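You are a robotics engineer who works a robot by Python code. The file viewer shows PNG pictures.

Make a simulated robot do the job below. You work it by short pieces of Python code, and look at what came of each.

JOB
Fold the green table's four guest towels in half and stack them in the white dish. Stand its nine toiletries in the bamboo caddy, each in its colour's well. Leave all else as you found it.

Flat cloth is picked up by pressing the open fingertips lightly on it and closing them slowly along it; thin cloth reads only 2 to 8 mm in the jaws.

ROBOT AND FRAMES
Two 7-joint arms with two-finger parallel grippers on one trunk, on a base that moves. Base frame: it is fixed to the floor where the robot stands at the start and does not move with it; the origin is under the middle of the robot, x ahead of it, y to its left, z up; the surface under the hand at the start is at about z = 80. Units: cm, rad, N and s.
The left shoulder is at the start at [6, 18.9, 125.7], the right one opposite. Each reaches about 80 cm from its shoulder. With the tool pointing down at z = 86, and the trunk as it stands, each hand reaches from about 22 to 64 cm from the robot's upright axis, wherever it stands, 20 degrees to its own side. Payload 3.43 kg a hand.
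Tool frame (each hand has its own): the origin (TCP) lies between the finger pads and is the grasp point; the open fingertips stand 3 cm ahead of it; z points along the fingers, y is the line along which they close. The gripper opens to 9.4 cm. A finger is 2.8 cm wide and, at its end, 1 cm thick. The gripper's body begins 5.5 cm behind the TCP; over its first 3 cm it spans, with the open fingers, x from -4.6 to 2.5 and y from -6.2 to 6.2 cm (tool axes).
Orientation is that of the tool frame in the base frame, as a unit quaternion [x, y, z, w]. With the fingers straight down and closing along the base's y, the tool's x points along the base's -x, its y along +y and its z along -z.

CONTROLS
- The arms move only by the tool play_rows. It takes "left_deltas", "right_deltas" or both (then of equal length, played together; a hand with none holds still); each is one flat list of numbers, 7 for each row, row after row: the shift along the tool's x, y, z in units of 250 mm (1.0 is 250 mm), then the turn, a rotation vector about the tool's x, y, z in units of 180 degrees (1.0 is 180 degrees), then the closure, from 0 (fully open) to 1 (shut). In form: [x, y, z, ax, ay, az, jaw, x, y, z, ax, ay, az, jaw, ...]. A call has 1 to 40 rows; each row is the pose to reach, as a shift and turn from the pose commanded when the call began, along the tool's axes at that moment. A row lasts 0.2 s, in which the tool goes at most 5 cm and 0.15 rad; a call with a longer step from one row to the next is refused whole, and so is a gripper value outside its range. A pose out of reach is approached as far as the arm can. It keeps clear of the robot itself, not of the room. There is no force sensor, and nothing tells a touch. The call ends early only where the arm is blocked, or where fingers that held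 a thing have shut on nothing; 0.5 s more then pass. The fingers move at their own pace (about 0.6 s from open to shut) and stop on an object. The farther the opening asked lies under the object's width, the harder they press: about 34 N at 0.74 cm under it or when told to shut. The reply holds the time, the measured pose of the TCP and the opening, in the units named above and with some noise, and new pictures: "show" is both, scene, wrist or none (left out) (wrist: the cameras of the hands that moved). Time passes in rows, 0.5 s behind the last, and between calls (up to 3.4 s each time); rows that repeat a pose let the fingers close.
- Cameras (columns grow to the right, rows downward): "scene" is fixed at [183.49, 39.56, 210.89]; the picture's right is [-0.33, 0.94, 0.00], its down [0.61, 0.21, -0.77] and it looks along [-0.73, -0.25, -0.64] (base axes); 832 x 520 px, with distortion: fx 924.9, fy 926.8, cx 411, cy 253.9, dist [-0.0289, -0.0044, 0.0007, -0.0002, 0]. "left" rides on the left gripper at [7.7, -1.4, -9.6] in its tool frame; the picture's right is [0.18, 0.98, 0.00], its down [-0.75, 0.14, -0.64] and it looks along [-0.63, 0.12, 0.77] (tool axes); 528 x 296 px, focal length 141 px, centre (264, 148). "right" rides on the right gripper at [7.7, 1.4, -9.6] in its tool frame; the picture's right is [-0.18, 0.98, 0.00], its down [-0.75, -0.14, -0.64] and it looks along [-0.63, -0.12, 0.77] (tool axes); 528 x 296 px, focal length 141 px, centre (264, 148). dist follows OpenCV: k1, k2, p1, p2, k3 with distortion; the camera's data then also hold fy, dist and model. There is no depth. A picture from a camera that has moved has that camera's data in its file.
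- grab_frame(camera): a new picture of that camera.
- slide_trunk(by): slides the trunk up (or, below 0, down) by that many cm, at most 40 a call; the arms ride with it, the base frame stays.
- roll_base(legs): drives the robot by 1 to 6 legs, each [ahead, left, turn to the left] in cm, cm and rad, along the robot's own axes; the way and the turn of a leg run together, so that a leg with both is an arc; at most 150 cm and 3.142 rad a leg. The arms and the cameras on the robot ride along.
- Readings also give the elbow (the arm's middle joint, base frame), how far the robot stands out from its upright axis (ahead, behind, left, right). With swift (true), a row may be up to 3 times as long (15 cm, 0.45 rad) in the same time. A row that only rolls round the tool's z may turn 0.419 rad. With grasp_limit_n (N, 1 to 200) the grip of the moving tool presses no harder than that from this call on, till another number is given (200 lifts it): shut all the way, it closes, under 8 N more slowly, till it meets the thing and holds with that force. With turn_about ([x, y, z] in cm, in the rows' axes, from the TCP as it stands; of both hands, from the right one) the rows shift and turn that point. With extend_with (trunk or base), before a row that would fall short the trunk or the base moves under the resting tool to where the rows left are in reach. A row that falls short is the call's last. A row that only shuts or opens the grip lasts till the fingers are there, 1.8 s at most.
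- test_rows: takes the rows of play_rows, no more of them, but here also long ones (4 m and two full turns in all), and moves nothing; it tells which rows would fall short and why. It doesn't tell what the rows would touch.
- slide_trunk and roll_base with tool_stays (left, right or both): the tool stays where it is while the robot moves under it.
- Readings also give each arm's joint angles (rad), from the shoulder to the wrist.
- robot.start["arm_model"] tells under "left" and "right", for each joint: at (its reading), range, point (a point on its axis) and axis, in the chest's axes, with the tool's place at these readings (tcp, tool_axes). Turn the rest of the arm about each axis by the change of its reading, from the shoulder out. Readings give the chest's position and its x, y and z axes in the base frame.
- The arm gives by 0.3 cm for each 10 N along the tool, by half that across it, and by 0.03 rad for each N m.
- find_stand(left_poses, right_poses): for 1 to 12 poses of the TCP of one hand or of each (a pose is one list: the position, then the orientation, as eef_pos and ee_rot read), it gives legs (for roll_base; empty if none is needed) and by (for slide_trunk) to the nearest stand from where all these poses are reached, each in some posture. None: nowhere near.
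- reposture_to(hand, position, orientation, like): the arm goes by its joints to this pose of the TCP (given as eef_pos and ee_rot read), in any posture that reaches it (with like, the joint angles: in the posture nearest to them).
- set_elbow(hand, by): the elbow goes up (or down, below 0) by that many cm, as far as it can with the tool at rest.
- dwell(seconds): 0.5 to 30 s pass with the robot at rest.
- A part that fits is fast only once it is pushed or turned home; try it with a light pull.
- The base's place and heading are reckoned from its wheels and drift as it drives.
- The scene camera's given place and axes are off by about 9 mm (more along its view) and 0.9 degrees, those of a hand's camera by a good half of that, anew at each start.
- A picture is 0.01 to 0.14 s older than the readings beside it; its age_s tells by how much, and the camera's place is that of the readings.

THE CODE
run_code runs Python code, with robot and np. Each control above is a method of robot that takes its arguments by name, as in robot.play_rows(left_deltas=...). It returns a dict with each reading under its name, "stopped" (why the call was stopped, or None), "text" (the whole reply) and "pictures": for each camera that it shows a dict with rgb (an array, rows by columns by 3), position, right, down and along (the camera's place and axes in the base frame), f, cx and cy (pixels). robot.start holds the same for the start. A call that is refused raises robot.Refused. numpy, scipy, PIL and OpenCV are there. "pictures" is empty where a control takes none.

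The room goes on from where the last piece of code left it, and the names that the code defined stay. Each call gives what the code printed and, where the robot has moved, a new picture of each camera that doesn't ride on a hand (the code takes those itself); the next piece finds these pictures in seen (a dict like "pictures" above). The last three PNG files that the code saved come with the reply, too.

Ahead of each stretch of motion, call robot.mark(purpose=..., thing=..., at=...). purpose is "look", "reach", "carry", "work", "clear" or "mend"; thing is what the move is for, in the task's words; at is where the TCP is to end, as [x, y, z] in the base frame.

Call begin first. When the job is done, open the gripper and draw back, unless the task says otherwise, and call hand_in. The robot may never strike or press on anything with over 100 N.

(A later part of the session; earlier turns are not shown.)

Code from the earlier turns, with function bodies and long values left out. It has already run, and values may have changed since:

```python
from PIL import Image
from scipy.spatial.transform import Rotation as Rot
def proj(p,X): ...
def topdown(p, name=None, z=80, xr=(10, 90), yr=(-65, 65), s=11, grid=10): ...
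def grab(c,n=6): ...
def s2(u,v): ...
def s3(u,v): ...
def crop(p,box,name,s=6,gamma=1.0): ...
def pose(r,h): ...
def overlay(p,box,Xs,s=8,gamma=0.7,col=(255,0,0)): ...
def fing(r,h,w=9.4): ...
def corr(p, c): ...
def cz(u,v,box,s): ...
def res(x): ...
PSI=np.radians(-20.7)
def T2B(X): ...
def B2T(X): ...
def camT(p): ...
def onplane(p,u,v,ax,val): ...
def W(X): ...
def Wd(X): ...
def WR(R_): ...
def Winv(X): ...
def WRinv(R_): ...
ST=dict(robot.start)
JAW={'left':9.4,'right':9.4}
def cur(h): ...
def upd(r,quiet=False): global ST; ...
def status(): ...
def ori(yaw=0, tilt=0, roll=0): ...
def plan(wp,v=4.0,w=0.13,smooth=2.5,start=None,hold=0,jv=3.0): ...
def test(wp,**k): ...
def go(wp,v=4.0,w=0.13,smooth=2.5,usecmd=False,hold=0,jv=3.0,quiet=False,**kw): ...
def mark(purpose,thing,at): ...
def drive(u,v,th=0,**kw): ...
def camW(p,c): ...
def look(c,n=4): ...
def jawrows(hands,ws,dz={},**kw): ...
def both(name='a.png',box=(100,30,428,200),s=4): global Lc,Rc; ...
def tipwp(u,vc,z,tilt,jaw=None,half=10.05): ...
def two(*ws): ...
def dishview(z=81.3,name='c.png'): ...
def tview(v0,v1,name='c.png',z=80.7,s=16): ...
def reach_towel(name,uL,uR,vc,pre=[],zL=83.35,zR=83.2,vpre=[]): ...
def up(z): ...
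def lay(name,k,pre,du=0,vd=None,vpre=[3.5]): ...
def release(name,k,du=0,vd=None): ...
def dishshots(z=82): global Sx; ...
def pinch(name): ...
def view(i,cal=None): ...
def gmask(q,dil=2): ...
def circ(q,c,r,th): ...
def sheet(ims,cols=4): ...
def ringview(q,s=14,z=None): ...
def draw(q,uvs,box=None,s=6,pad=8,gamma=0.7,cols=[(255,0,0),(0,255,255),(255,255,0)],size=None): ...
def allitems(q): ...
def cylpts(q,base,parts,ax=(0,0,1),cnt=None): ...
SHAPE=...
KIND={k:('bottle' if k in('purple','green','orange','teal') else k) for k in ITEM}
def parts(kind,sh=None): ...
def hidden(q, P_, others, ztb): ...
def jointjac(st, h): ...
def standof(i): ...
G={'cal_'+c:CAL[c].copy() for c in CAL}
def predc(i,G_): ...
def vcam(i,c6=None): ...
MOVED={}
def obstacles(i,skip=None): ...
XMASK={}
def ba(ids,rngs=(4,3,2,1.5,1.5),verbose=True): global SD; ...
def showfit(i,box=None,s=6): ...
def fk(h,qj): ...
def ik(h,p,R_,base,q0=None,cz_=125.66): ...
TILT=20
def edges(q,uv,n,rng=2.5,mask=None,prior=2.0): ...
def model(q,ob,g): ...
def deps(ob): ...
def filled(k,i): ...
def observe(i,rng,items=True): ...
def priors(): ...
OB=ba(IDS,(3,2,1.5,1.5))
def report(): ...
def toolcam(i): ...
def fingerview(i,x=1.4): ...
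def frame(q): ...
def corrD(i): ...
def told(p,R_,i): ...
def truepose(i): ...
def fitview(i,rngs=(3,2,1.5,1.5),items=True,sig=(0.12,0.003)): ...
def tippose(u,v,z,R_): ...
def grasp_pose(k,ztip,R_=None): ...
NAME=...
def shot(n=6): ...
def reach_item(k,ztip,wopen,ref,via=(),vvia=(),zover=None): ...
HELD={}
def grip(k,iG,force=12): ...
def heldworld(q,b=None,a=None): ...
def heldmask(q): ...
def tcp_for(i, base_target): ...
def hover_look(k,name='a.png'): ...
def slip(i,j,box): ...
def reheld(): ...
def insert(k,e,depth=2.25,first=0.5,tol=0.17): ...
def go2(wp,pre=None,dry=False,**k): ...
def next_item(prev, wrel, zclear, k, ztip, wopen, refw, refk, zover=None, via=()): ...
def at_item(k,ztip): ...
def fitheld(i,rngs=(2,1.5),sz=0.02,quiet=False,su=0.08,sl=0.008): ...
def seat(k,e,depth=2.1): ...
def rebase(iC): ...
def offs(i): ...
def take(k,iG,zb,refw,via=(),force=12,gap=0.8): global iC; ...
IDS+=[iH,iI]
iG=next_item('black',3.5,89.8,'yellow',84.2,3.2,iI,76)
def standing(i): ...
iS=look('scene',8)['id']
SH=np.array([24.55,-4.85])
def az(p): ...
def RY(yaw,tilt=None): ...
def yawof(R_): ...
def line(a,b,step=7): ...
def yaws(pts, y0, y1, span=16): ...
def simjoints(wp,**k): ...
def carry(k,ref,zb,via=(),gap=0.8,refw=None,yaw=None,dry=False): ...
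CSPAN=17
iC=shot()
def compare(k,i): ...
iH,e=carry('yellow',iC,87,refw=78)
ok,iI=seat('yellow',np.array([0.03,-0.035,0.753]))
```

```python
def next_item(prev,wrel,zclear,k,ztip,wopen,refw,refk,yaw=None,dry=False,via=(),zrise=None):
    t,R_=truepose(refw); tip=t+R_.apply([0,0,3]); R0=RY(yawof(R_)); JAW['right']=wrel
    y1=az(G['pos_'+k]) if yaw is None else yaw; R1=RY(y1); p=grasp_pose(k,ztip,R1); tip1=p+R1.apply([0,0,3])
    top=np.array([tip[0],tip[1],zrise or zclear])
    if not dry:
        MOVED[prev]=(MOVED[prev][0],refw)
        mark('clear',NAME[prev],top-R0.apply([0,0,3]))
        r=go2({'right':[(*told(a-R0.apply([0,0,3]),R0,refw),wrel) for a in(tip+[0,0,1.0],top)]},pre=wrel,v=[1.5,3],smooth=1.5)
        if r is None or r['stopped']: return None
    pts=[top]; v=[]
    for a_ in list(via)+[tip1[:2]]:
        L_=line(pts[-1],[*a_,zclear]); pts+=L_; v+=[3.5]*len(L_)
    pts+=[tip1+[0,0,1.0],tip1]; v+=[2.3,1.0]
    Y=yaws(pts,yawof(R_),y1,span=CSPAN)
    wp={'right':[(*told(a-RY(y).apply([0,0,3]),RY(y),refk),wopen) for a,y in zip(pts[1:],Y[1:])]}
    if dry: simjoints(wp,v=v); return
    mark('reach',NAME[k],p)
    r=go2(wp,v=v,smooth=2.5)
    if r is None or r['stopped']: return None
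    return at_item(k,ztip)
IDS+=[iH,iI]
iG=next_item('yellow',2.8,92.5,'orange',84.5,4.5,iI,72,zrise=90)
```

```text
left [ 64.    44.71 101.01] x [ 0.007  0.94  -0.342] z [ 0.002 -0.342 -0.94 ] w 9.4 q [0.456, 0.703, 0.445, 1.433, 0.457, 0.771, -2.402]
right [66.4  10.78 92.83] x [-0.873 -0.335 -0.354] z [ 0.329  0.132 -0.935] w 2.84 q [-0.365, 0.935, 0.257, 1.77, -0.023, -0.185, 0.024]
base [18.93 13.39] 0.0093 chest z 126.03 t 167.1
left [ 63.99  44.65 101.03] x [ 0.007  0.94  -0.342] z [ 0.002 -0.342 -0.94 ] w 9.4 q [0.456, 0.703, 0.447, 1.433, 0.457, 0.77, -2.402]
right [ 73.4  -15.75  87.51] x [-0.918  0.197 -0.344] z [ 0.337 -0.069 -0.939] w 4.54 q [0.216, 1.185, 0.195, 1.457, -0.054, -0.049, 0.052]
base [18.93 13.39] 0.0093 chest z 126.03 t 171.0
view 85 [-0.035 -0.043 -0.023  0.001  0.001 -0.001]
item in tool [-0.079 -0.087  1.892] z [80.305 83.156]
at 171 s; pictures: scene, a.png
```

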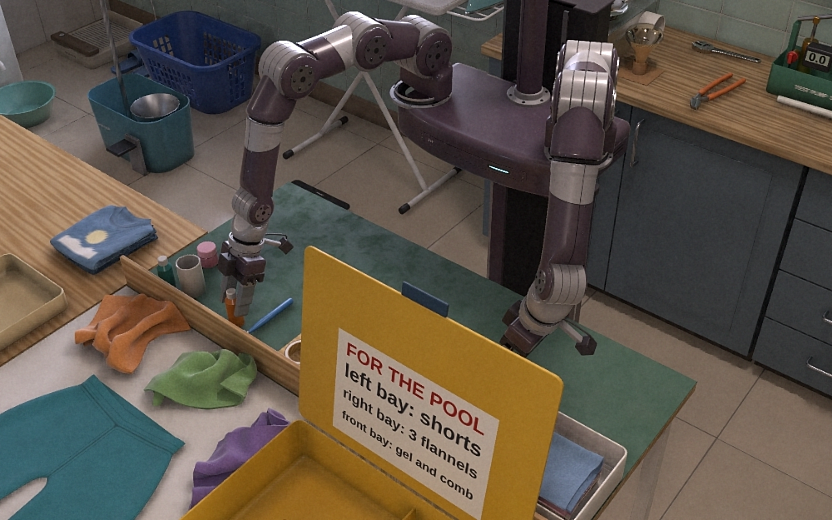

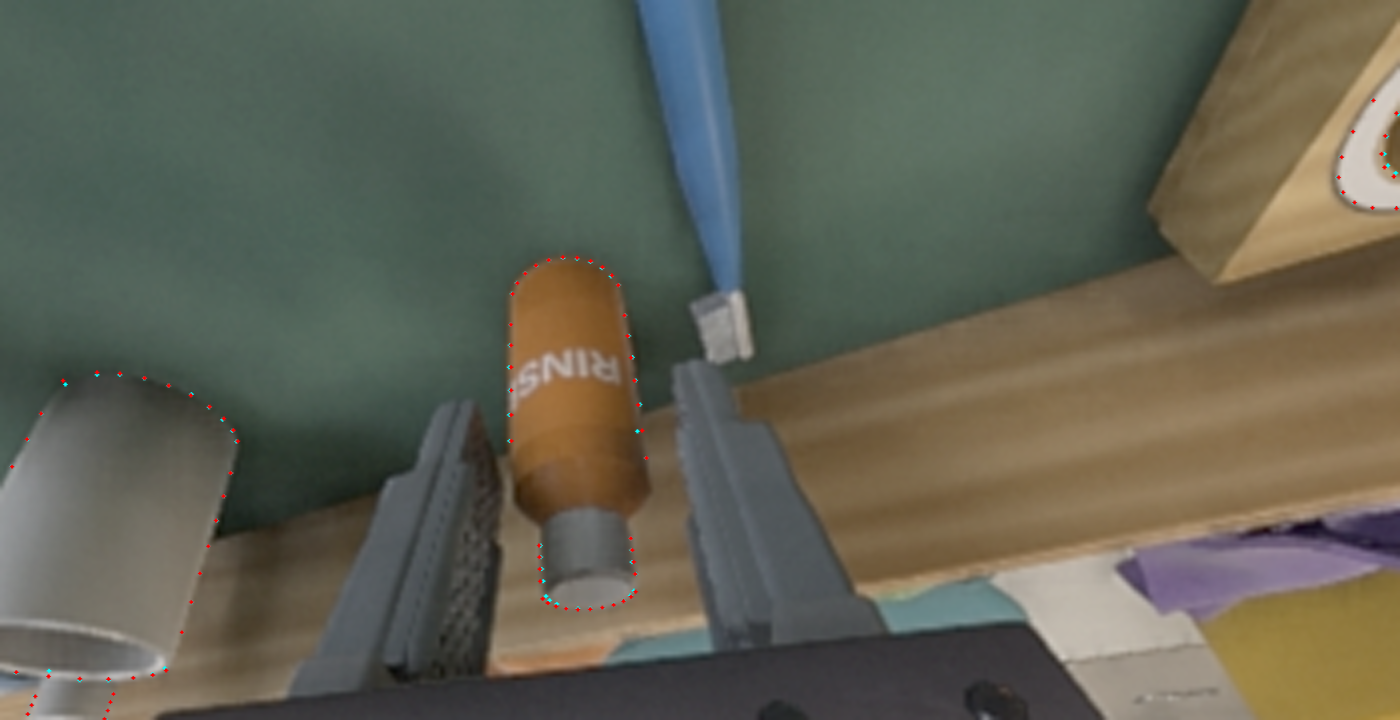

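```python
def handpts(w):
    P_=[]; hw=w/2+0.03
    g=lambda xs,ys,zs: np.stack(np.meshgrid(xs,ys,zs),-1).reshape(-1,3)
    for s in(-1,1):
        P_.append(g(np.linspace(-1.4,1.4,9),s*np.array([hw,hw+.5,hw+1.0]),np.linspace(0,3,9)))
        P_.append(g(np.linspace(-1.4,1.4,9),s*np.array([hw,hw+1.45]),np.linspace(-5.5,0,12)))
    P_.append(g(np.linspace(-4.6,2.5,12),np.linspace(-6.2,6.2,20),[-5.5,-7,-8.5]))
    P_.append(g(np.linspace(5.7,9.7,5),np.linspace(-0.6,3.4,5),np.linspace(-12,-7.8,5)))
    return np.vstack(P_)
def prof(kind):
    r0,r1,H=SHAPE[kind]
    z=np.linspace(0,H,40)
    r=np.interp(z,[0,H-2.3,H-1.45,H-1.4,H],[r0,r0,0.9,r1,r1]) if kind=='bottle' else np.full(40,max(r0,r1) if kind!='white' else r0)
    return r,z
def room(t,R_,w,obs):
    X=t+R_.apply(handpts(w)); out={}
    for name,(p,kind,z0) in obs.items():
        r,z=prof(kind); d=np.linalg.norm(X[:,:2]-p,axis=1)
        out[name]=np.sqrt(np.maximum(d[:,None]-r,0)**2+(X[:,2:3]-z0-z)**2).min()
    out['board']=np.sqrt(np.maximum(78.6-X[:,0],0)**2+np.maximum(X[:,2]-88.7,0)**2).min()
    out['caddy']=np.linalg.norm(np.maximum(np.maximum([61.2,-0.2,0]-X,X-[77.4,29.8,G['z'][1]]),0),axis=1).min()
    return {k:round(float(v),2) for k,v in out.items() if v<2.5}
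def inwell(*ks): return {k:(G['ring_'+k][:2],KIND[k],G['z'][1]-2.1) for k in ks}
def ontable(*ks): return {k:(G['pos_'+k],KIND[k],G['z'][0]) for k in ks}
def wellpose(k,ztip,R_): return grasp_pose(k,ztip,R_)+[*(G['ring_'+k][:2]-G['pos_'+k]),G['z'][1]-2.1-G['z'][0]]
for y in(0,10,18,27): print('orange',y,room(wellpose('orange',84.5,RY(y)),RY(y),3.8,inwell('purple','black','yellow')),'| teal',room(wellpose('teal',84.5,RY(y)),RY(y),3.8,inwell('orange','black','pink')))
for y in(0,10): print('cup',y,room(wellpose('white',85.8,RY(y)),RY(y),5.9,inwell('green','yellow')))
for y in(-28,-15,0): print('pick',y,room(grasp_pose('white',85.8,RY(y)),RY(y),6.6,ontable('teal','pink')),room(grasp_pose('teal',84.5,RY(y)),RY(y),4.3,{}))
for y in(20,35): print('pink',y,room(wellpose('pink',83.35,RY(y)),RY(y),4.9,inwell('black','orange','teal')))
HELD.clear(); grip('orange',iG,12)
iC=shot(); fitview(iC); rebase(iC)
for y in(10,18,27): carry('orange',iC,92,refw=70,yaw=y,dry=True)
```

```text
orange 0 {'purple': 0.81, 'caddy': 1.62} | teal {'orange': 0.82, 'caddy': 1.62}
orange 10 {'purple': 0.56, 'caddy': 1.62} | teal {'orange': 0.57, 'board': 2.48, 'caddy': 1.62}
orange 18 {'purple': 0.3, 'board': 2.17, 'caddy': 1.62} | teal {'orange': 0.31, 'board': 2.14, 'caddy': 1.62}
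orange 27 {'purple': 0.06, 'board': 1.84, 'caddy': 1.62} | teal {'orange': 0.07, 'board': 1.82, 'caddy': 1.62}
cup 0 {'green': 0.62}
cup 10 {'green': 0.44}
pick -28 {'teal': 1.63} {'board': 0.12}
pick -15 {'teal': 0.84} {'board': 0.64}
pick 0 {'teal': 0.03} {'board': 1.41}
pink 20 {'black': 1.39, 'caddy': 0.47}
pink 35 {'black': 1.02, 'caddy': 0.47}
width 3.12
held shift/lean [0.015 0.087 0.    0.001 0.009] {'b0': (11, 0.02), 's0': (7, -0.24), 's1': (4, -0.01), 't1': (11, -0.08)}
q5 [ 0.03  0.01 -0.04  0.03  0.01  0.01  0.   -0.   -0.   -0.01 -0.1  -0.21 -0.3  -0.35 -0.36 -0.38 -0.39 -0.42 -0.45 -0.47 -0.48 -0.48]
q6 [-0.04 -0.03 -0.01  0.02  0.06  0.08  0.07  0.07  0.07  0.07  0.09  0.12  0.16  0.21  0.26  0.3   0.31  0.29  0.27  0.26  0.26  0.26]
q5 [ 0.03  0.01 -0.04  0.03  0.01  0.01  0.   -0.   -0.   -0.01 -0.05 -0.12 -0.18 -0.21 -0.22 -0.23 -0.25 -0.27 -0.29 -0.31 -0.32 -0.32]
q6 [-0.04 -0.03 -0.01  0.02  0.06  0.07  0.07  0.07  0.07  0.07  0.09  0.11  0.14  0.18  0.23  0.26  0.26  0.24  0.22  0.21  0.21  0.2 ]
q5 [ 0.03  0.01 -0.04  0.03  0.01  0.01  0.   -0.   -0.   -0.   -0.   -0.01 -0.01 -0.01 -0.01 -0.01 -0.01 -0.01 -0.01 -0.01 -0.01 -0.01]
q6 [-0.04 -0.03 -0.01  0.02  0.06  0.07  0.07  0.07  0.07  0.07  0.09  0.11  0.14  0.17  0.21  0.24  0.24  0.22  0.2   0.18  0.18  0.18]
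at 173 s; pictures: scene
```

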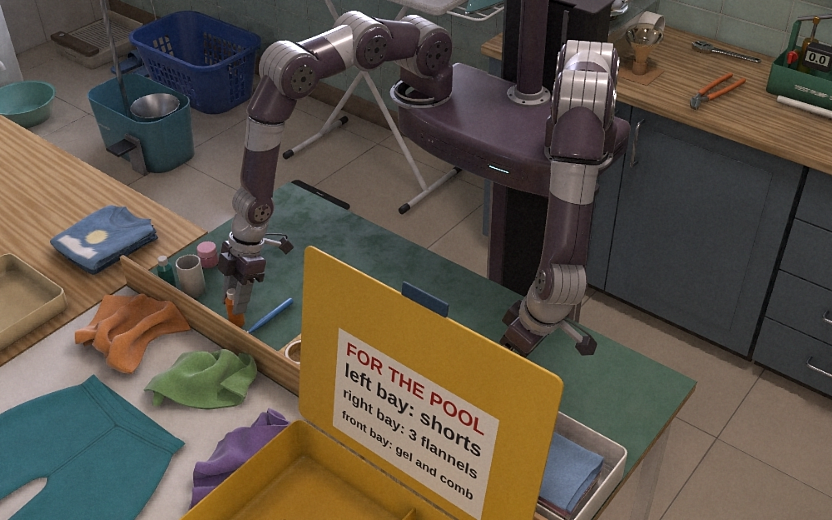

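```python
CSPAN=10
iH,e=carry('orange',iC,92,refw=70,yaw=10); compare('orange',iH)
```

```text
left [ 64.    44.73 101.01] x [ 0.007  0.94  -0.342] z [ 0.002 -0.342 -0.94 ] w 9.4 q [0.456, 0.702, 0.447, 1.435, 0.457, 0.77, -2.402]
right [73.68 19.82 91.16] x [-0.925 -0.159 -0.346] z [ 0.342  0.056 -0.938] w 3.12 q [-0.518, 1.157, 0.246, 1.187, -0.513, 0.248, 0.829]
base [18.93 13.39] 0.0093 chest z 126.04 t 178.2
view 87 [-0.016 -0.022 -0.01  -0.    -0.002 -0.   ]
held shift/lean [-0.004 -0.015 -0.003 -0.002  0.001] {'b0': (11, 0.05), 's0': (7, 0.16), 's1': (7, -0.03), 't1': (11, 0.36)}
base - well [ 0.037 -0.186  0.758] axis [-0.01   0.012  1.   ]
as gripped [ 0.04  -0.171  0.76 ]
at 178 s; pictures: scene, a.png, b.png
```

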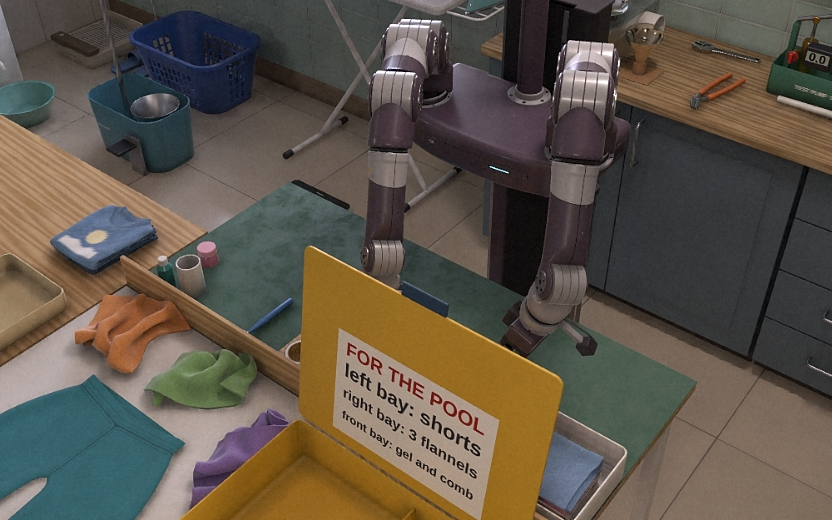

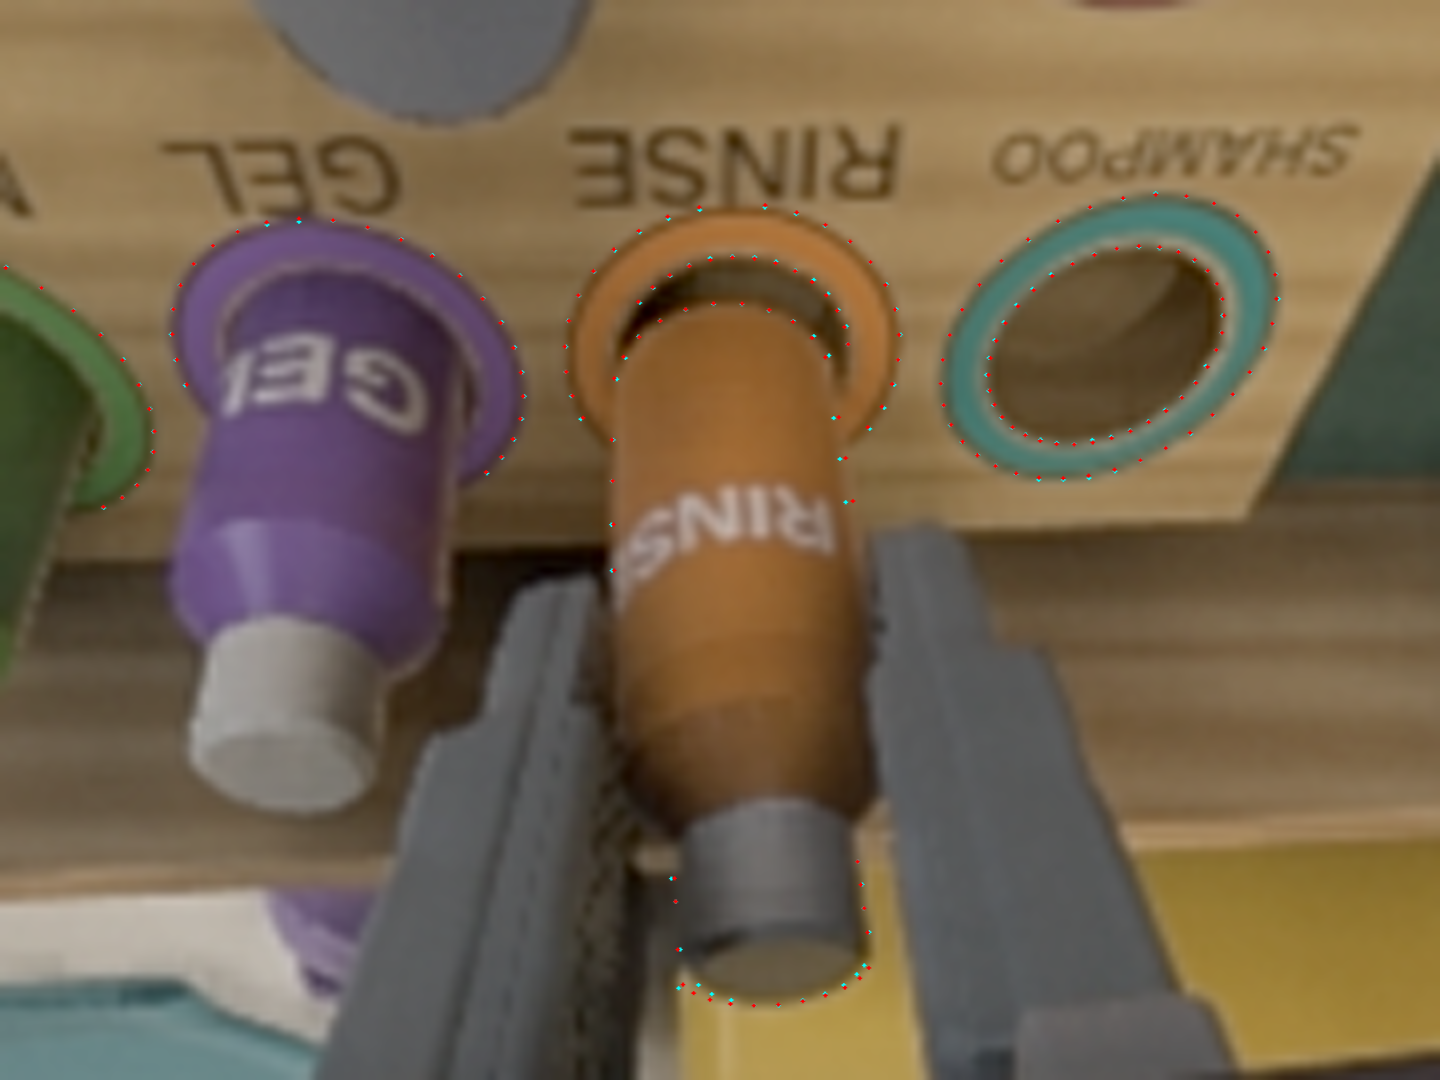

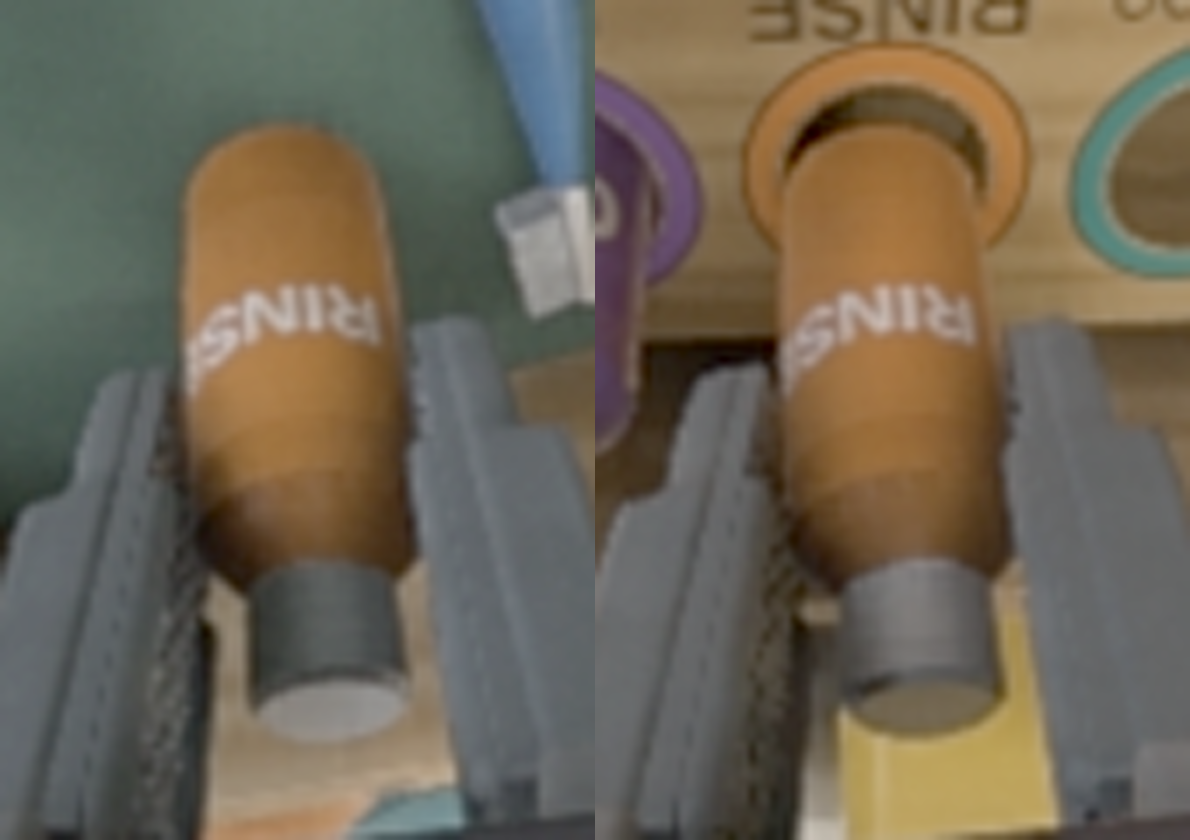

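```python
ok,iI=seat('orange',np.array([0.038,-0.175,0.76]))
```

```text
lag 1 [-0.063 -0.021  0.04 ]
lag 2 [-0.041 -0.023  0.08 ]
True
view 88 [-0.036 -0.048 -0.025 -0.001 -0.002 -0.   ]
held shift/lean [0.006 0.004 0.    0.001 0.001] {'s0': (4, -0.12), 's1': (8, 0.2), 't1': (11, 0.06)}
base - well [-0.047 -0.053 -2.037] axis [-0.008  0.013  1.   ]
at 180 s; pictures: scene, a.png
```

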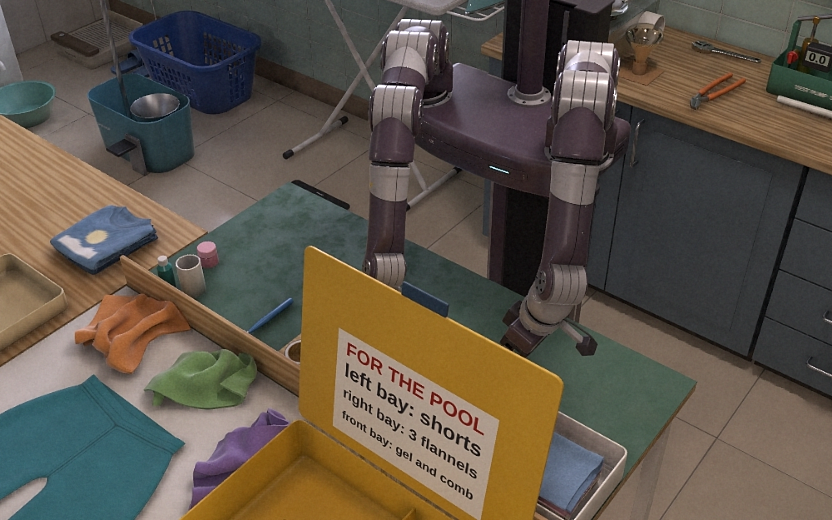

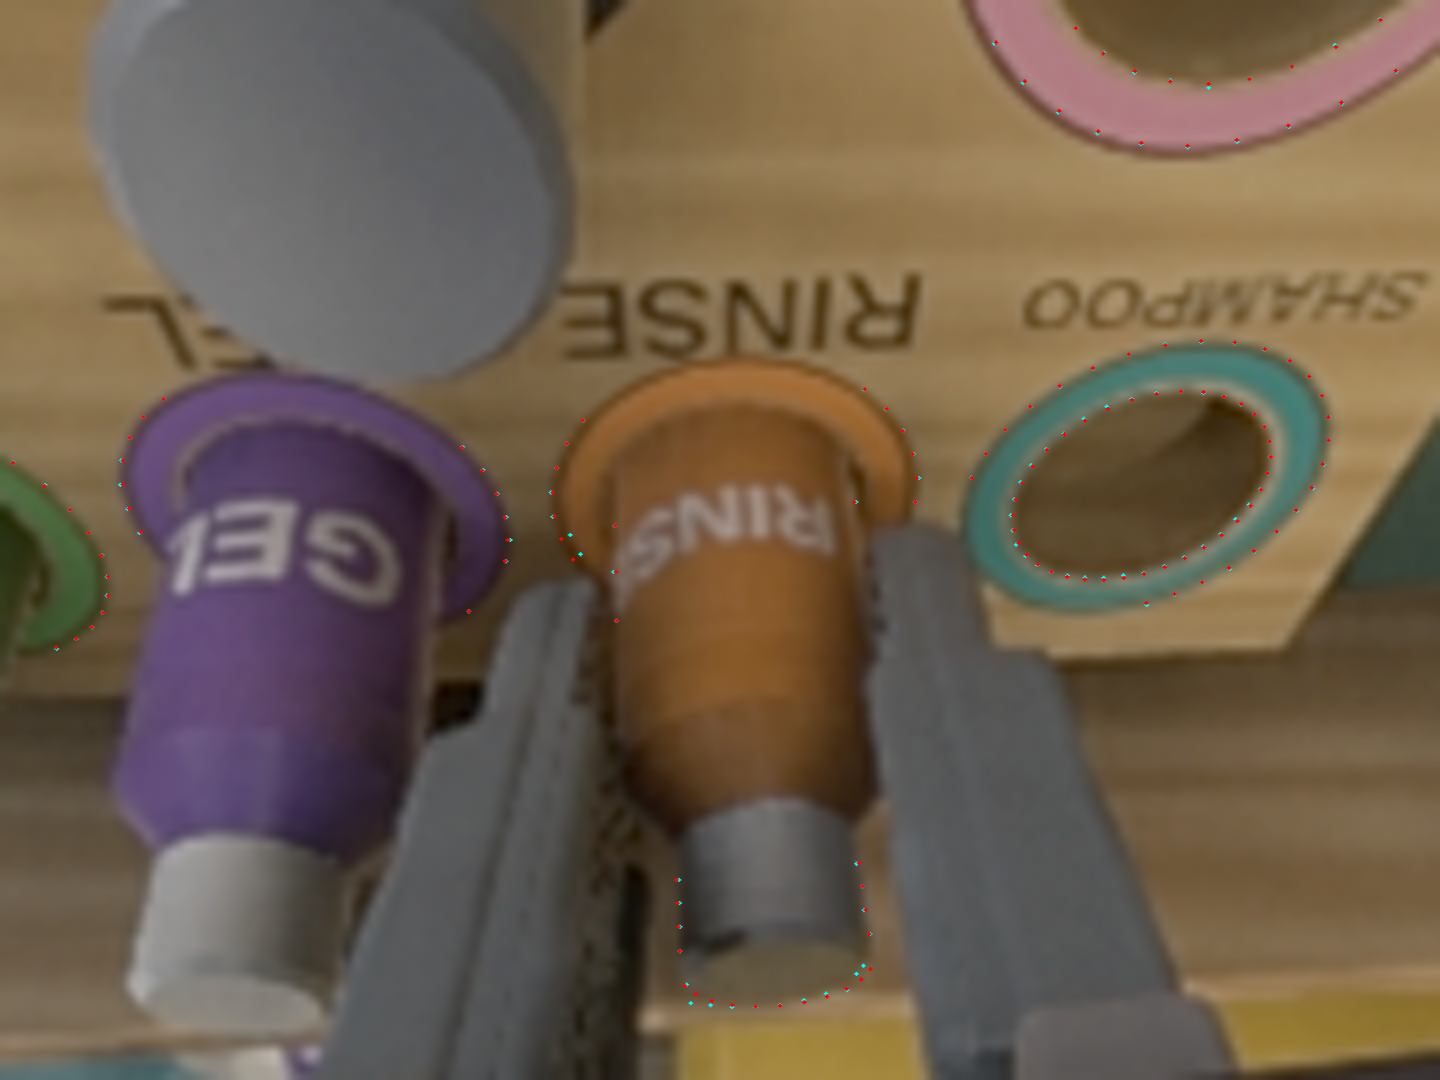

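```python
IDS+=[iH,iI]
iG=next_item('orange',3.8,93,'white',85.8,6.6,iI,80,zrise=92)
```

```text
left [ 64.    44.73 101.01] x [ 0.007  0.94  -0.342] z [ 0.002 -0.342 -0.94 ] w 9.4 q [0.454, 0.703, 0.445, 1.433, 0.457, 0.77, -2.402]
right [73.54 19.9  94.92] x [-0.924 -0.157 -0.349] z [ 0.343  0.067 -0.937] w 3.82 q [-0.517, 1.054, 0.237, 1.269, -0.44, 0.264, 0.757]
base [18.93 13.39] 0.0093 chest z 126.04 t 182.0
left [ 63.99  44.6  101.04] x [ 0.007  0.94  -0.342] z [ 0.002 -0.342 -0.94 ] w 9.4 q [0.456, 0.703, 0.445, 1.433, 0.457, 0.77, -2.402]
right [ 71.9  -30.67  88.78] x [-0.825  0.445 -0.348] z [ 0.304 -0.168 -0.938] w 6.52 q [0.496, 1.257, 0.094, 1.346, -0.033, 0.089, 0.033]
base [18.93 13.39] 0.0093 chest z 126.04 t 187.3
view 89 [-0.032  0.01  -0.019  0.001  0.    -0.001]
item in tool [-0.158  0.134  1.914] z [80.302 83.15 ]
at 187 s; pictures: scene, a.png
```

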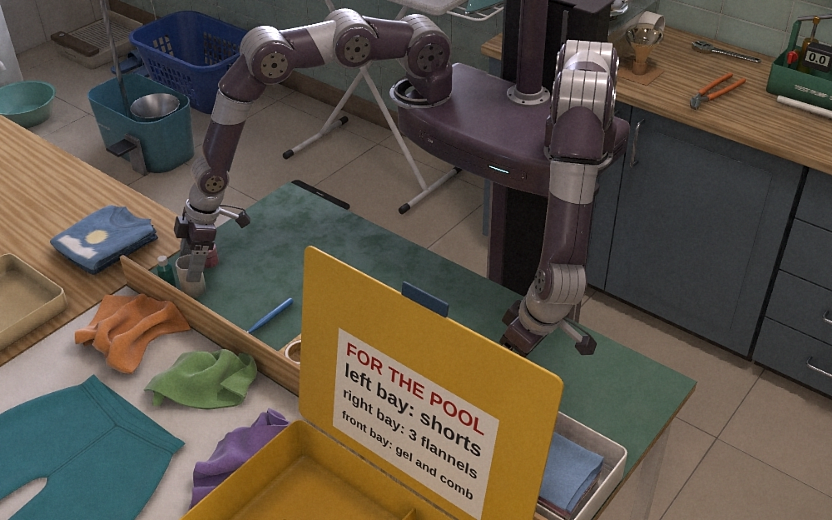

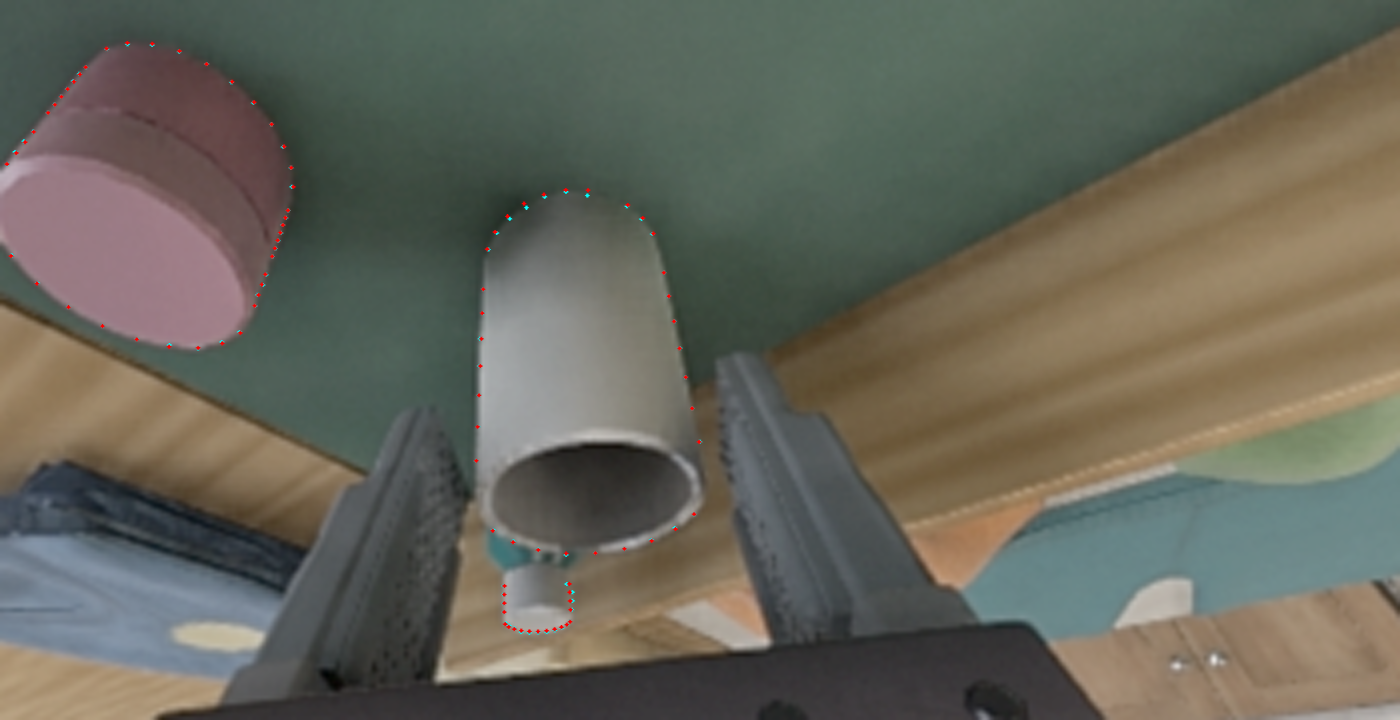

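```python
HELD.clear(); grip('white',iG,12)
iC=shot(); fitview(iC); rebase(iC)
iH,e=carry('white',iC,86.5,refw=87); compare('white',iH)
```

```text
width 5.04
held shift/lean [-0.008 -0.04   0.    -0.001 -0.003] {'b0': (10, 0.18), 's0': (9, -0.23), 't0': (8, 0.17)}
left [ 63.98  44.71 101.01] x [ 0.007  0.94  -0.342] z [ 0.002 -0.342 -0.94 ] w 9.4 q [0.456, 0.719, 0.393, 1.473, 0.459, 0.768, -2.403]
right [72.95  2.7  92.37] x [-0.928 -0.149 -0.342] z [ 0.338  0.055 -0.94 ] w 5.04 q [-0.162, 0.894, 0.454, 1.429, 0.079, 0.014, -0.073]
base [18.93 13.39] 0.0093 chest z 125.68 t 193.5
view 91 [ 0.025 -0.034  0.007 -0.     0.     0.   ]
held shift/lean [-0.032 -0.018 -0.    -0.001  0.   ] {'b0': (11, -0.01), 's0': (9, -0.16), 't0': (8, 0.17)}
base - well [-0.065  0.117  0.75 ] axis [ 0.003 -0.008  1.   ]
as gripped [-0.033  0.134  0.751]
at 194 s; pictures: scene, a.png, b.png
```

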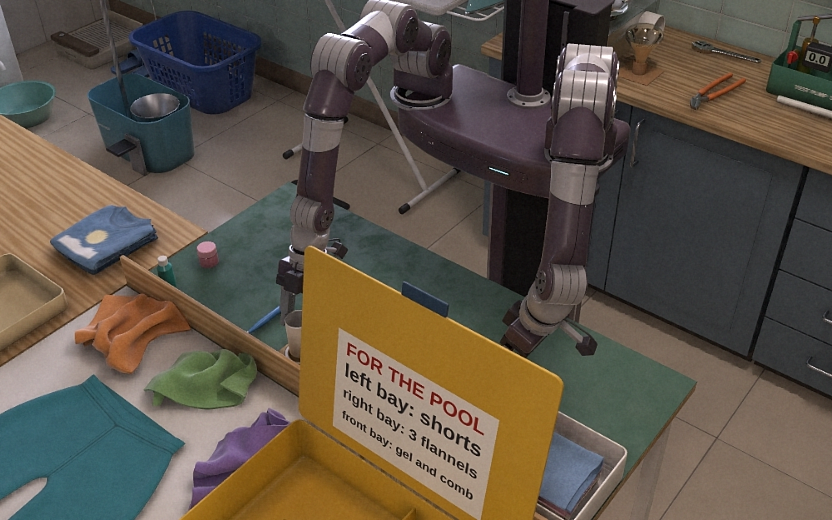

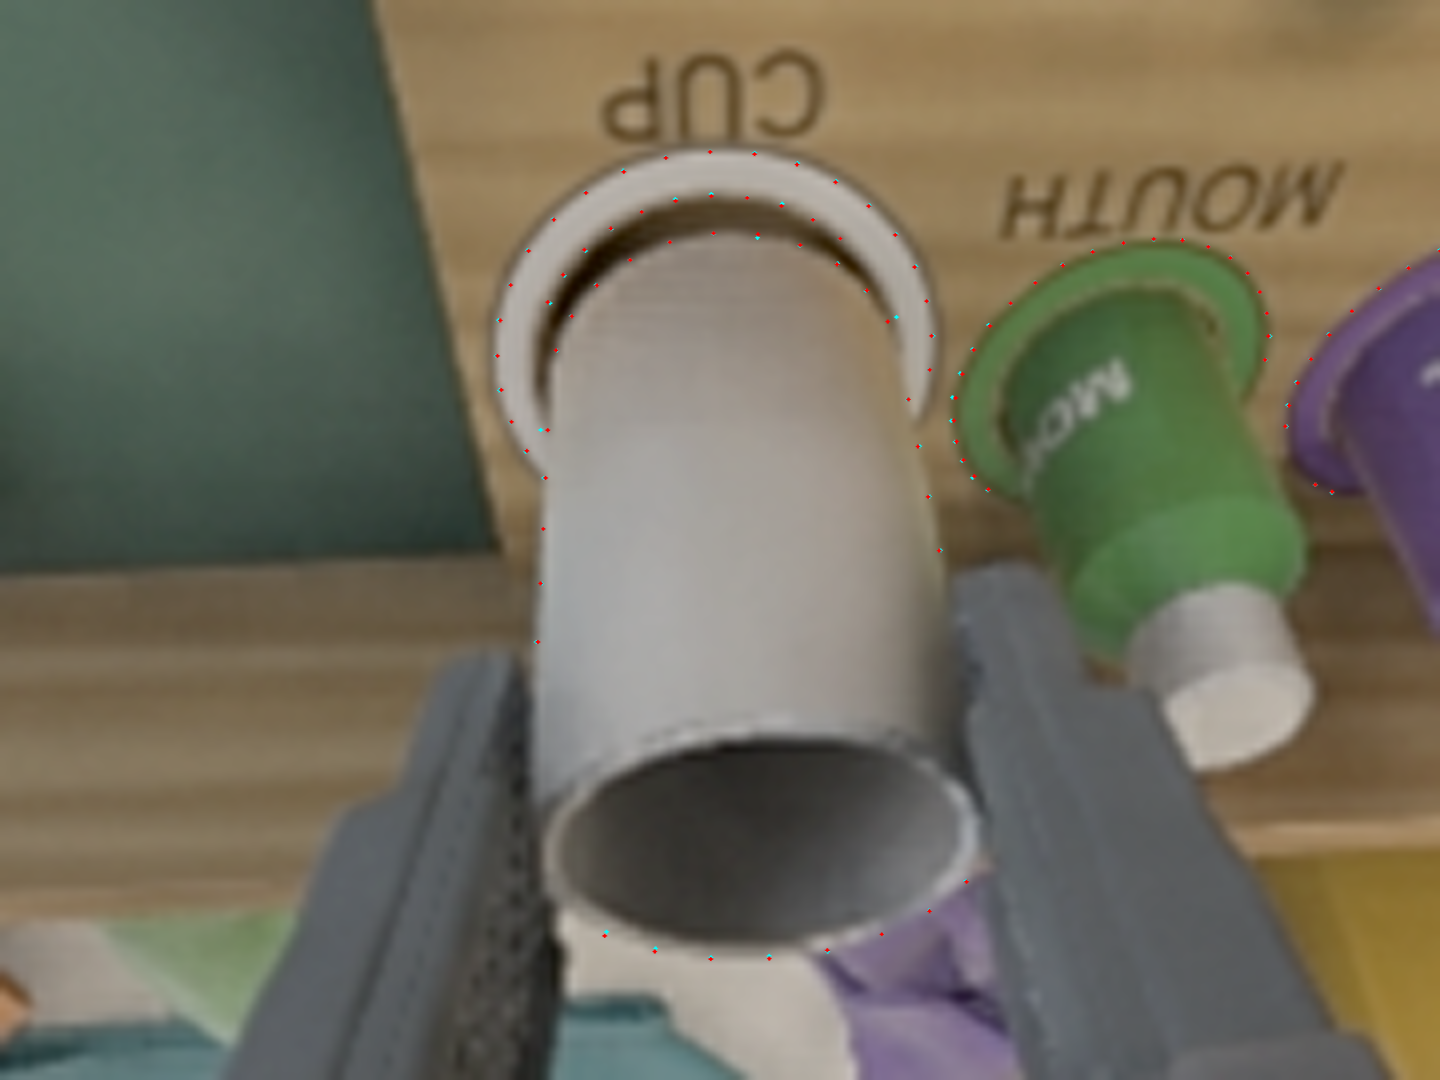

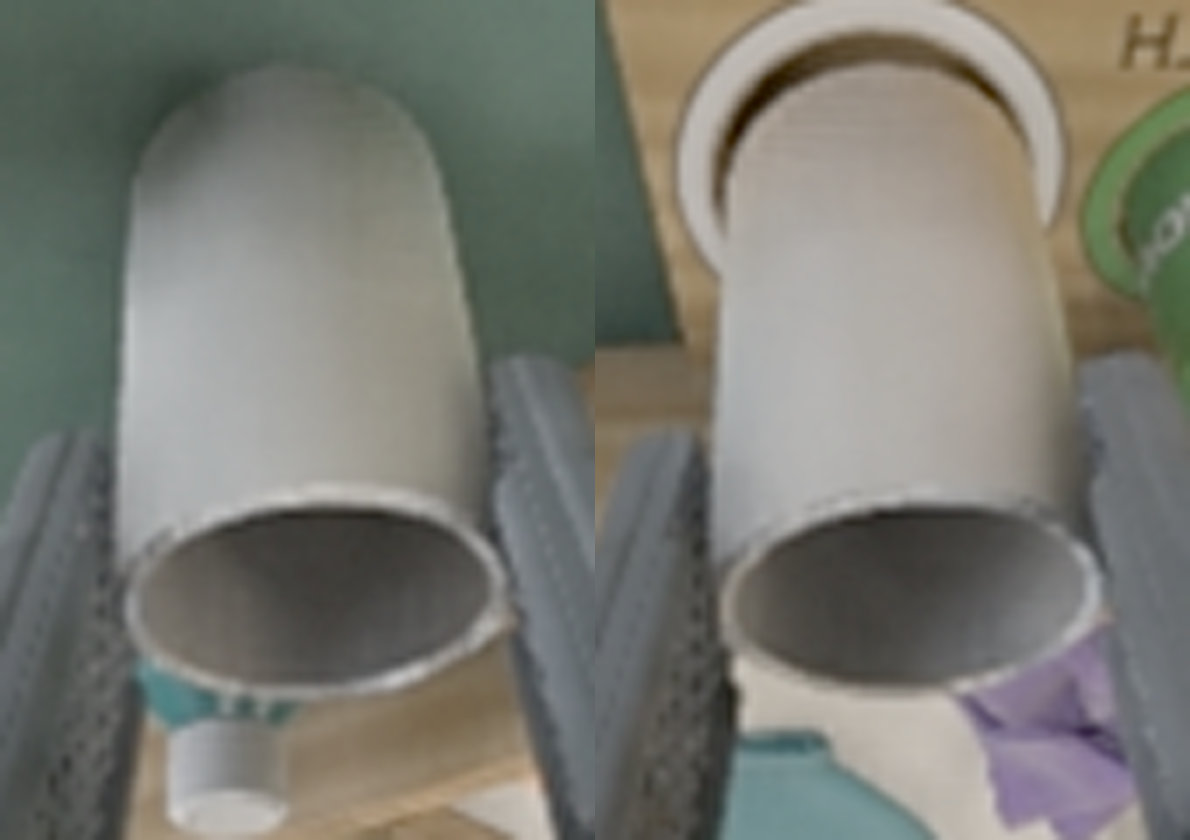

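```python
ok,iI=seat('white',np.array([-0.055,0.12,0.75]))
```

```text
lag 1 [ 0.011 -0.026 -0.06 ]
lag 2 [-0.005 -0.096  0.04 ]
True
view 92 [ 0.012 -0.044  0.018 -0.001  0.001  0.   ]
held shift/lean [ 0.001 -0.026 -0.     0.    -0.003] {'s0': (7, -0.03), 't0': (8, 0.08)}
base - well [ 0.02  -0.054 -2.099] axis [ 0.002 -0.014  1.   ]
at 196 s; pictures: scene, a.png
```

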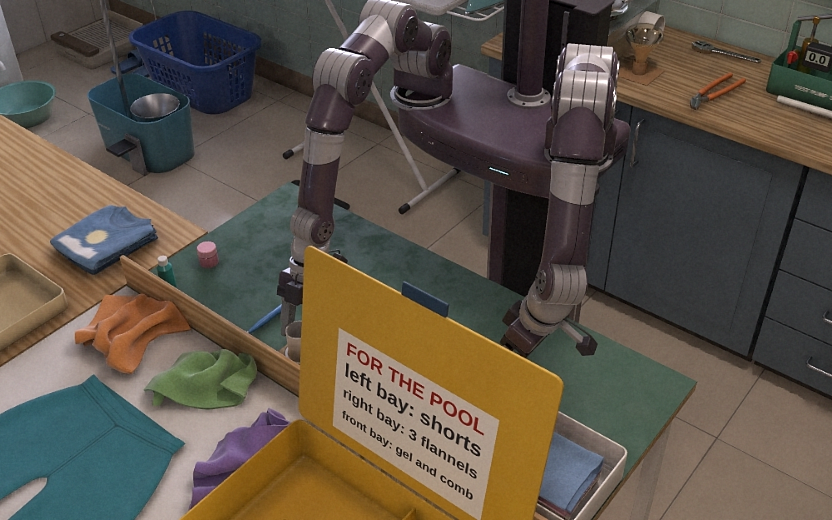

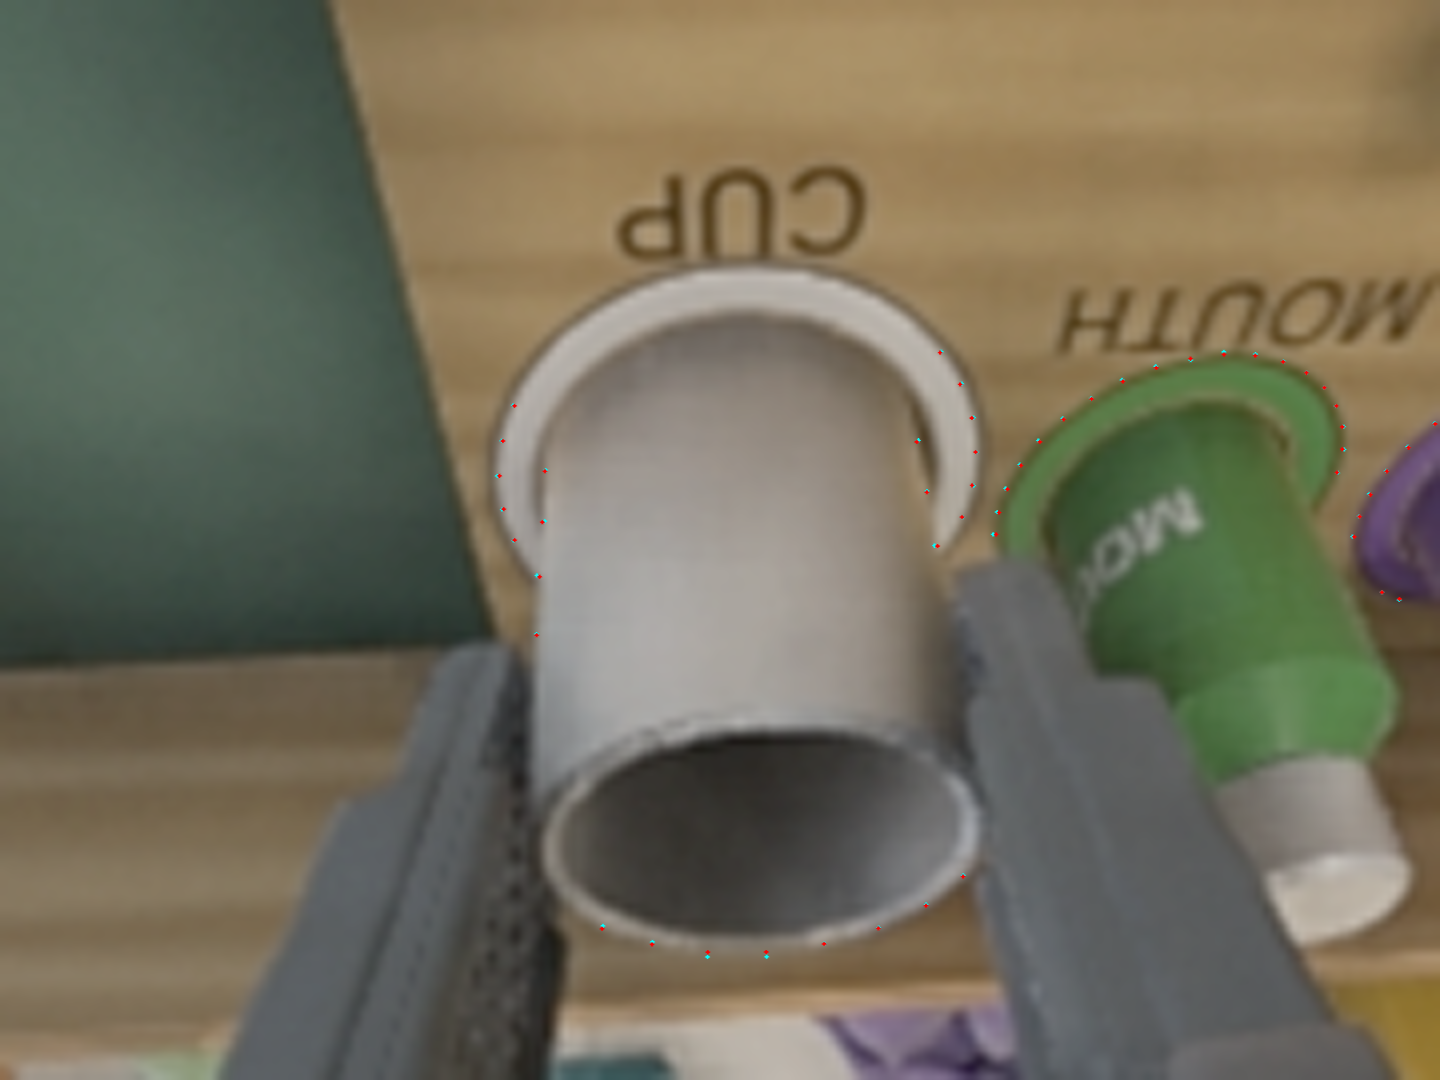

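```python
print(status())
print(IDS, iH, iI)
print({k:v for k,v in G.items()})
```

```text
left [ 63.95  44.72 101.02] x [ 0.007  0.94  -0.342] z [ 0.002 -0.342 -0.94 ] w 9.4 q [0.456, 0.719, 0.393, 1.473, 0.459, 0.768, -2.403]
right [72.99  2.48 89.56] x [-0.927 -0.151 -0.344] z [ 0.339  0.06  -0.939] w 5.04 q [-0.155, 0.888, 0.651, 1.223, 0.232, 0.026, -0.234]
base [18.93 13.39] 0.0093 chest z 125.69 t 195.7
None
[0, 1, 2, 3, 4, 5, 6, 7, 8, 11, 12, 14, 15, 42, 43, 51, 52, 53, 54, 55, 56, 58, 59, 66, 67, 68, 70, 71, 72, 74, 75, 76, 78, 79, 80, 81, 83, 84, 85, 87, 88, 89] 91 92
{'cal_scene': array([-0.124, -0.309, -0.635,  0.01 ,  0.002,  0.027]), 'cal_left': array([ 0.24 , -0.147,  0.916,  0.001,  0.   , -0.006]), 'cal_right': array([-0.124, -0.04 ,  0.453, -0.001,  0.002,  0.   ]), 'dq_left': array([ 0.003,  0.003,  0.   , -0.002, -0.003, -0.001, -0.   ]), 'dq_right': array([-0.002,  0.002, -0.001,  0.003, -0.003,  0.002,  0.001]), 'z': array([80.302, 83.15 ]), 'ring_white': array([73.352,  3.411,  3.287]), 'ring_green': array([73.872,  9.597,  2.415]), 'ring_purple': array([73.895, 15.081,  2.403]), 'ring_orange': array([73.908, 20.566,  2.434]), 'ring_teal': array([73.935, 26.062,  2.402]), 'ring_blue': array([65.884,  4.641,  1.448]), 'ring_yellow': array([66.407, 11.63 ,  1.729]), 'ring_black': array([66.456, 18.117,  2.026]), 'ring_pink': array([66.464, 25.104,  2.79 ]), 'pos_purple': array([60.473, -4.767]), 'pos_green': array([70.37 , -4.987]), 'pos_orange': array([ 73.704, -15.31 ]), 'pos_teal': array([ 75.487, -34.631]), 'pos_black': array([ 65.604, -15.739]), 'pos_yellow': array([ 62.926, -21.94 ]), 'pos_white': array([ 72.387, -30.243]), 'pos_pink': array([ 63.934, -34.929]), 'sh_bottle': array([1.587, 0.996, 8.77 ]), 'sh_black': array([1.194, 1.249, 7.246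]), 'sh_yellow': array([0.903, 0.906, 6.334]), 'sh_white': array([2.611, 2.45 , 7.889]), 'sh_pink': array([2.105, 2.092, 4.249]), 'v0': array([-0.124, -0.315, -0.634,  0.01 ,  0.002,  0.027]), 'v1': array([ 0.333, -0.126,  1.042, -0.001,  0.001, -0.004]), 'v2': array([-0.074, -0.11 ,  0.401,  0.005,  0.005, -0.002]), 'st1': array([-0.025,  0.402,  0.006]), 'v3': array([ 0.922, -0.026,  1.129,  0.   ,  0.005, -0.01 ]), 'v4': array([ 0.471, -0.084,  0.416,  0.005,  0.009, -0.006]), 'v5': array([ 0.437, -0.745,  0.554,  0.002,  0.004, -0.01 ]), 'v6': array([-0.064,  0.488,  0.953, -0.002,  0.013, -0.003]), 'v7': array([ 0.425, -0.76 ,  0.552,  0.003,  0.005, -0.01 ]), 'v8': array([-0.066,  0.492,  0.963, -0.002,  0.013, -0.003]), 'v11': array([ 0.47 , -0.679,  0.561,  0.001,  0.006, -0.011]), 'v12': array([-0.093,  0.492,  0.958, -0.002,  0.013, -0.003]), 'st2': array([-0.199,  0.194,  0.004]), 'v14': array([ 0.242, -0.515,  0.702,  0.002,  0.004, -0.008]), 'v15': array([ 0.091,  0.254,  0.734, -0.001,  0.011, -0.002]), 'v42': array([ 0.228, -0.527,  0.697,  0.002,  0.004, -0.008]), 'v43': array([ 0.102,  0.258,  0.727, -0.001,  0.011, -0.002]), 'st3': array([-0.115,  0.226,  0.007]), 'v51': array([ 0.053, -0.784,  0.468,  0.003,  0.005, -0.011]), 'v52': array([ 0.135,  0.378,  0.891,  0.002,  0.012, -0.004]), 'v53': array([ 0.294, -0.706,  0.618,  0.003,  0.006, -0.011]), 'v54': array([-0.079,  0.41 ,  0.919, -0.002,  0.013, -0.005]), 'v55': array([ 0.37 , -0.644,  0.631,  0.002,  0.006, -0.011]), 'v56': array([-0.071,  0.415,  0.848, -0.001,  0.014, -0.005]), 'st4': array([-0.351,  0.187,  0.004]), 'v58': array([ 0.09 , -0.557,  0.678,  0.002,  0.004, -0.008]), 'v59': array([ 0.238,  0.238,  0.714, -0.001,  0.012, -0.002]), 'hole_white': array([2.735]), 'hole_green': array([1.675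]), 'hole_purple': array([1.656]), 'hole_orange': array([1.697]), 'hole_teal': array([1.692]), 'hole_blue': array([0.761]), 'hole_yellow': array([1.019]), 'hole_black': array([1.331]), 'hole_pink': array([2.205]), 'st5': array([-0.242,  0.389,  0.002]), 'v67': array([ 0.329, -0.285,  0.167,  0.004,  0.007, -0.003]), 'v66': array([-0.029, -0.593,  0.383,  0.003,  0.003, -0.008]), 'v68': array([ 0.326, -0.331,  0.123,  0.005,  0.007, -0.003]), 'v69': array([ 0.353, -0.33 ,  0.133,  0.005,  0.006, -0.004]), 'v70': array([ 0.326, -0.415,  0.074,  0.001,  0.007, -0.003]), 'v71': array([ 0.293, -0.402,  0.08 ,  0.001,  0.007, -0.003]), 'v72': array([ 0.366, -0.353,  0.117,  0.006,  0.007, -0.003]), 'v73': array([ 0.376, -0.369,  0.107,  0.006,  0.007, -0.003]), 'v74': array([ 0.336, -0.415,  0.088,  0.002,  0.008, -0.003]), 'v75': array([ 0.321, -0.411,  0.08 ,  0.003,  0.008, -0.003]), 'v76': array([ 0.41 , -0.306,  0.134,  0.005,  0.007, -0.002]), 'v77': array([ 0.435, -0.301,  0.132,  0.005,  0.007, -0.002]), 'v78': array([ 0.236, -0.383,  0.06 ,  0.003,  0.006, -0.004]), 'v79': array([ 0.256, -0.368,  0.067,  0.003,  0.006, -0.004]), 'v80': array([ 0.439, -0.28 ,  0.188,  0.005,  0.008, -0.002]), 'pos_wold': array([ 69.279, -22.726]), 'v81': array([-0.129, -0.31 , -0.638,  0.01 ,  0.002,  0.028]), 'v82': array([ 0.432, -0.283,  0.198,  0.005,  0.008, -0.002]), 'v83': array([ 0.457, -0.271,  0.227,  0.005,  0.006, -0.003]), 'v84': array([ 0.441, -0.269,  0.214,  0.005,  0.006, -0.003]), 'v85': array([ 0.301, -0.423,  0.034,  0.006,  0.007, -0.005]), 'v86': array([ 0.323, -0.43 ,  0.016,  0.006,  0.006, -0.005]), 'v87': array([ 0.344, -0.379,  0.14 ,  0.003,  0.003, -0.006]), 'v88': array([ 0.325, -0.396,  0.127,  0.002,  0.003, -0.006]), 'v89': array([ 0.196, -0.422, -0.033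,  0.005,  0.006, -0.004]), 'v90': array([ 0.219, -0.423, -0.035,  0.006,  0.006, -0.005]), 'v91': array([ 0.431, -0.359,  0.17 ,  0.005,  0.006, -0.004]), 'v92': array([ 0.423, -0.371,  0.182,  0.004,  0.007, -0.003])}
at 196 s; pictures: none, as the robot has not moved
```

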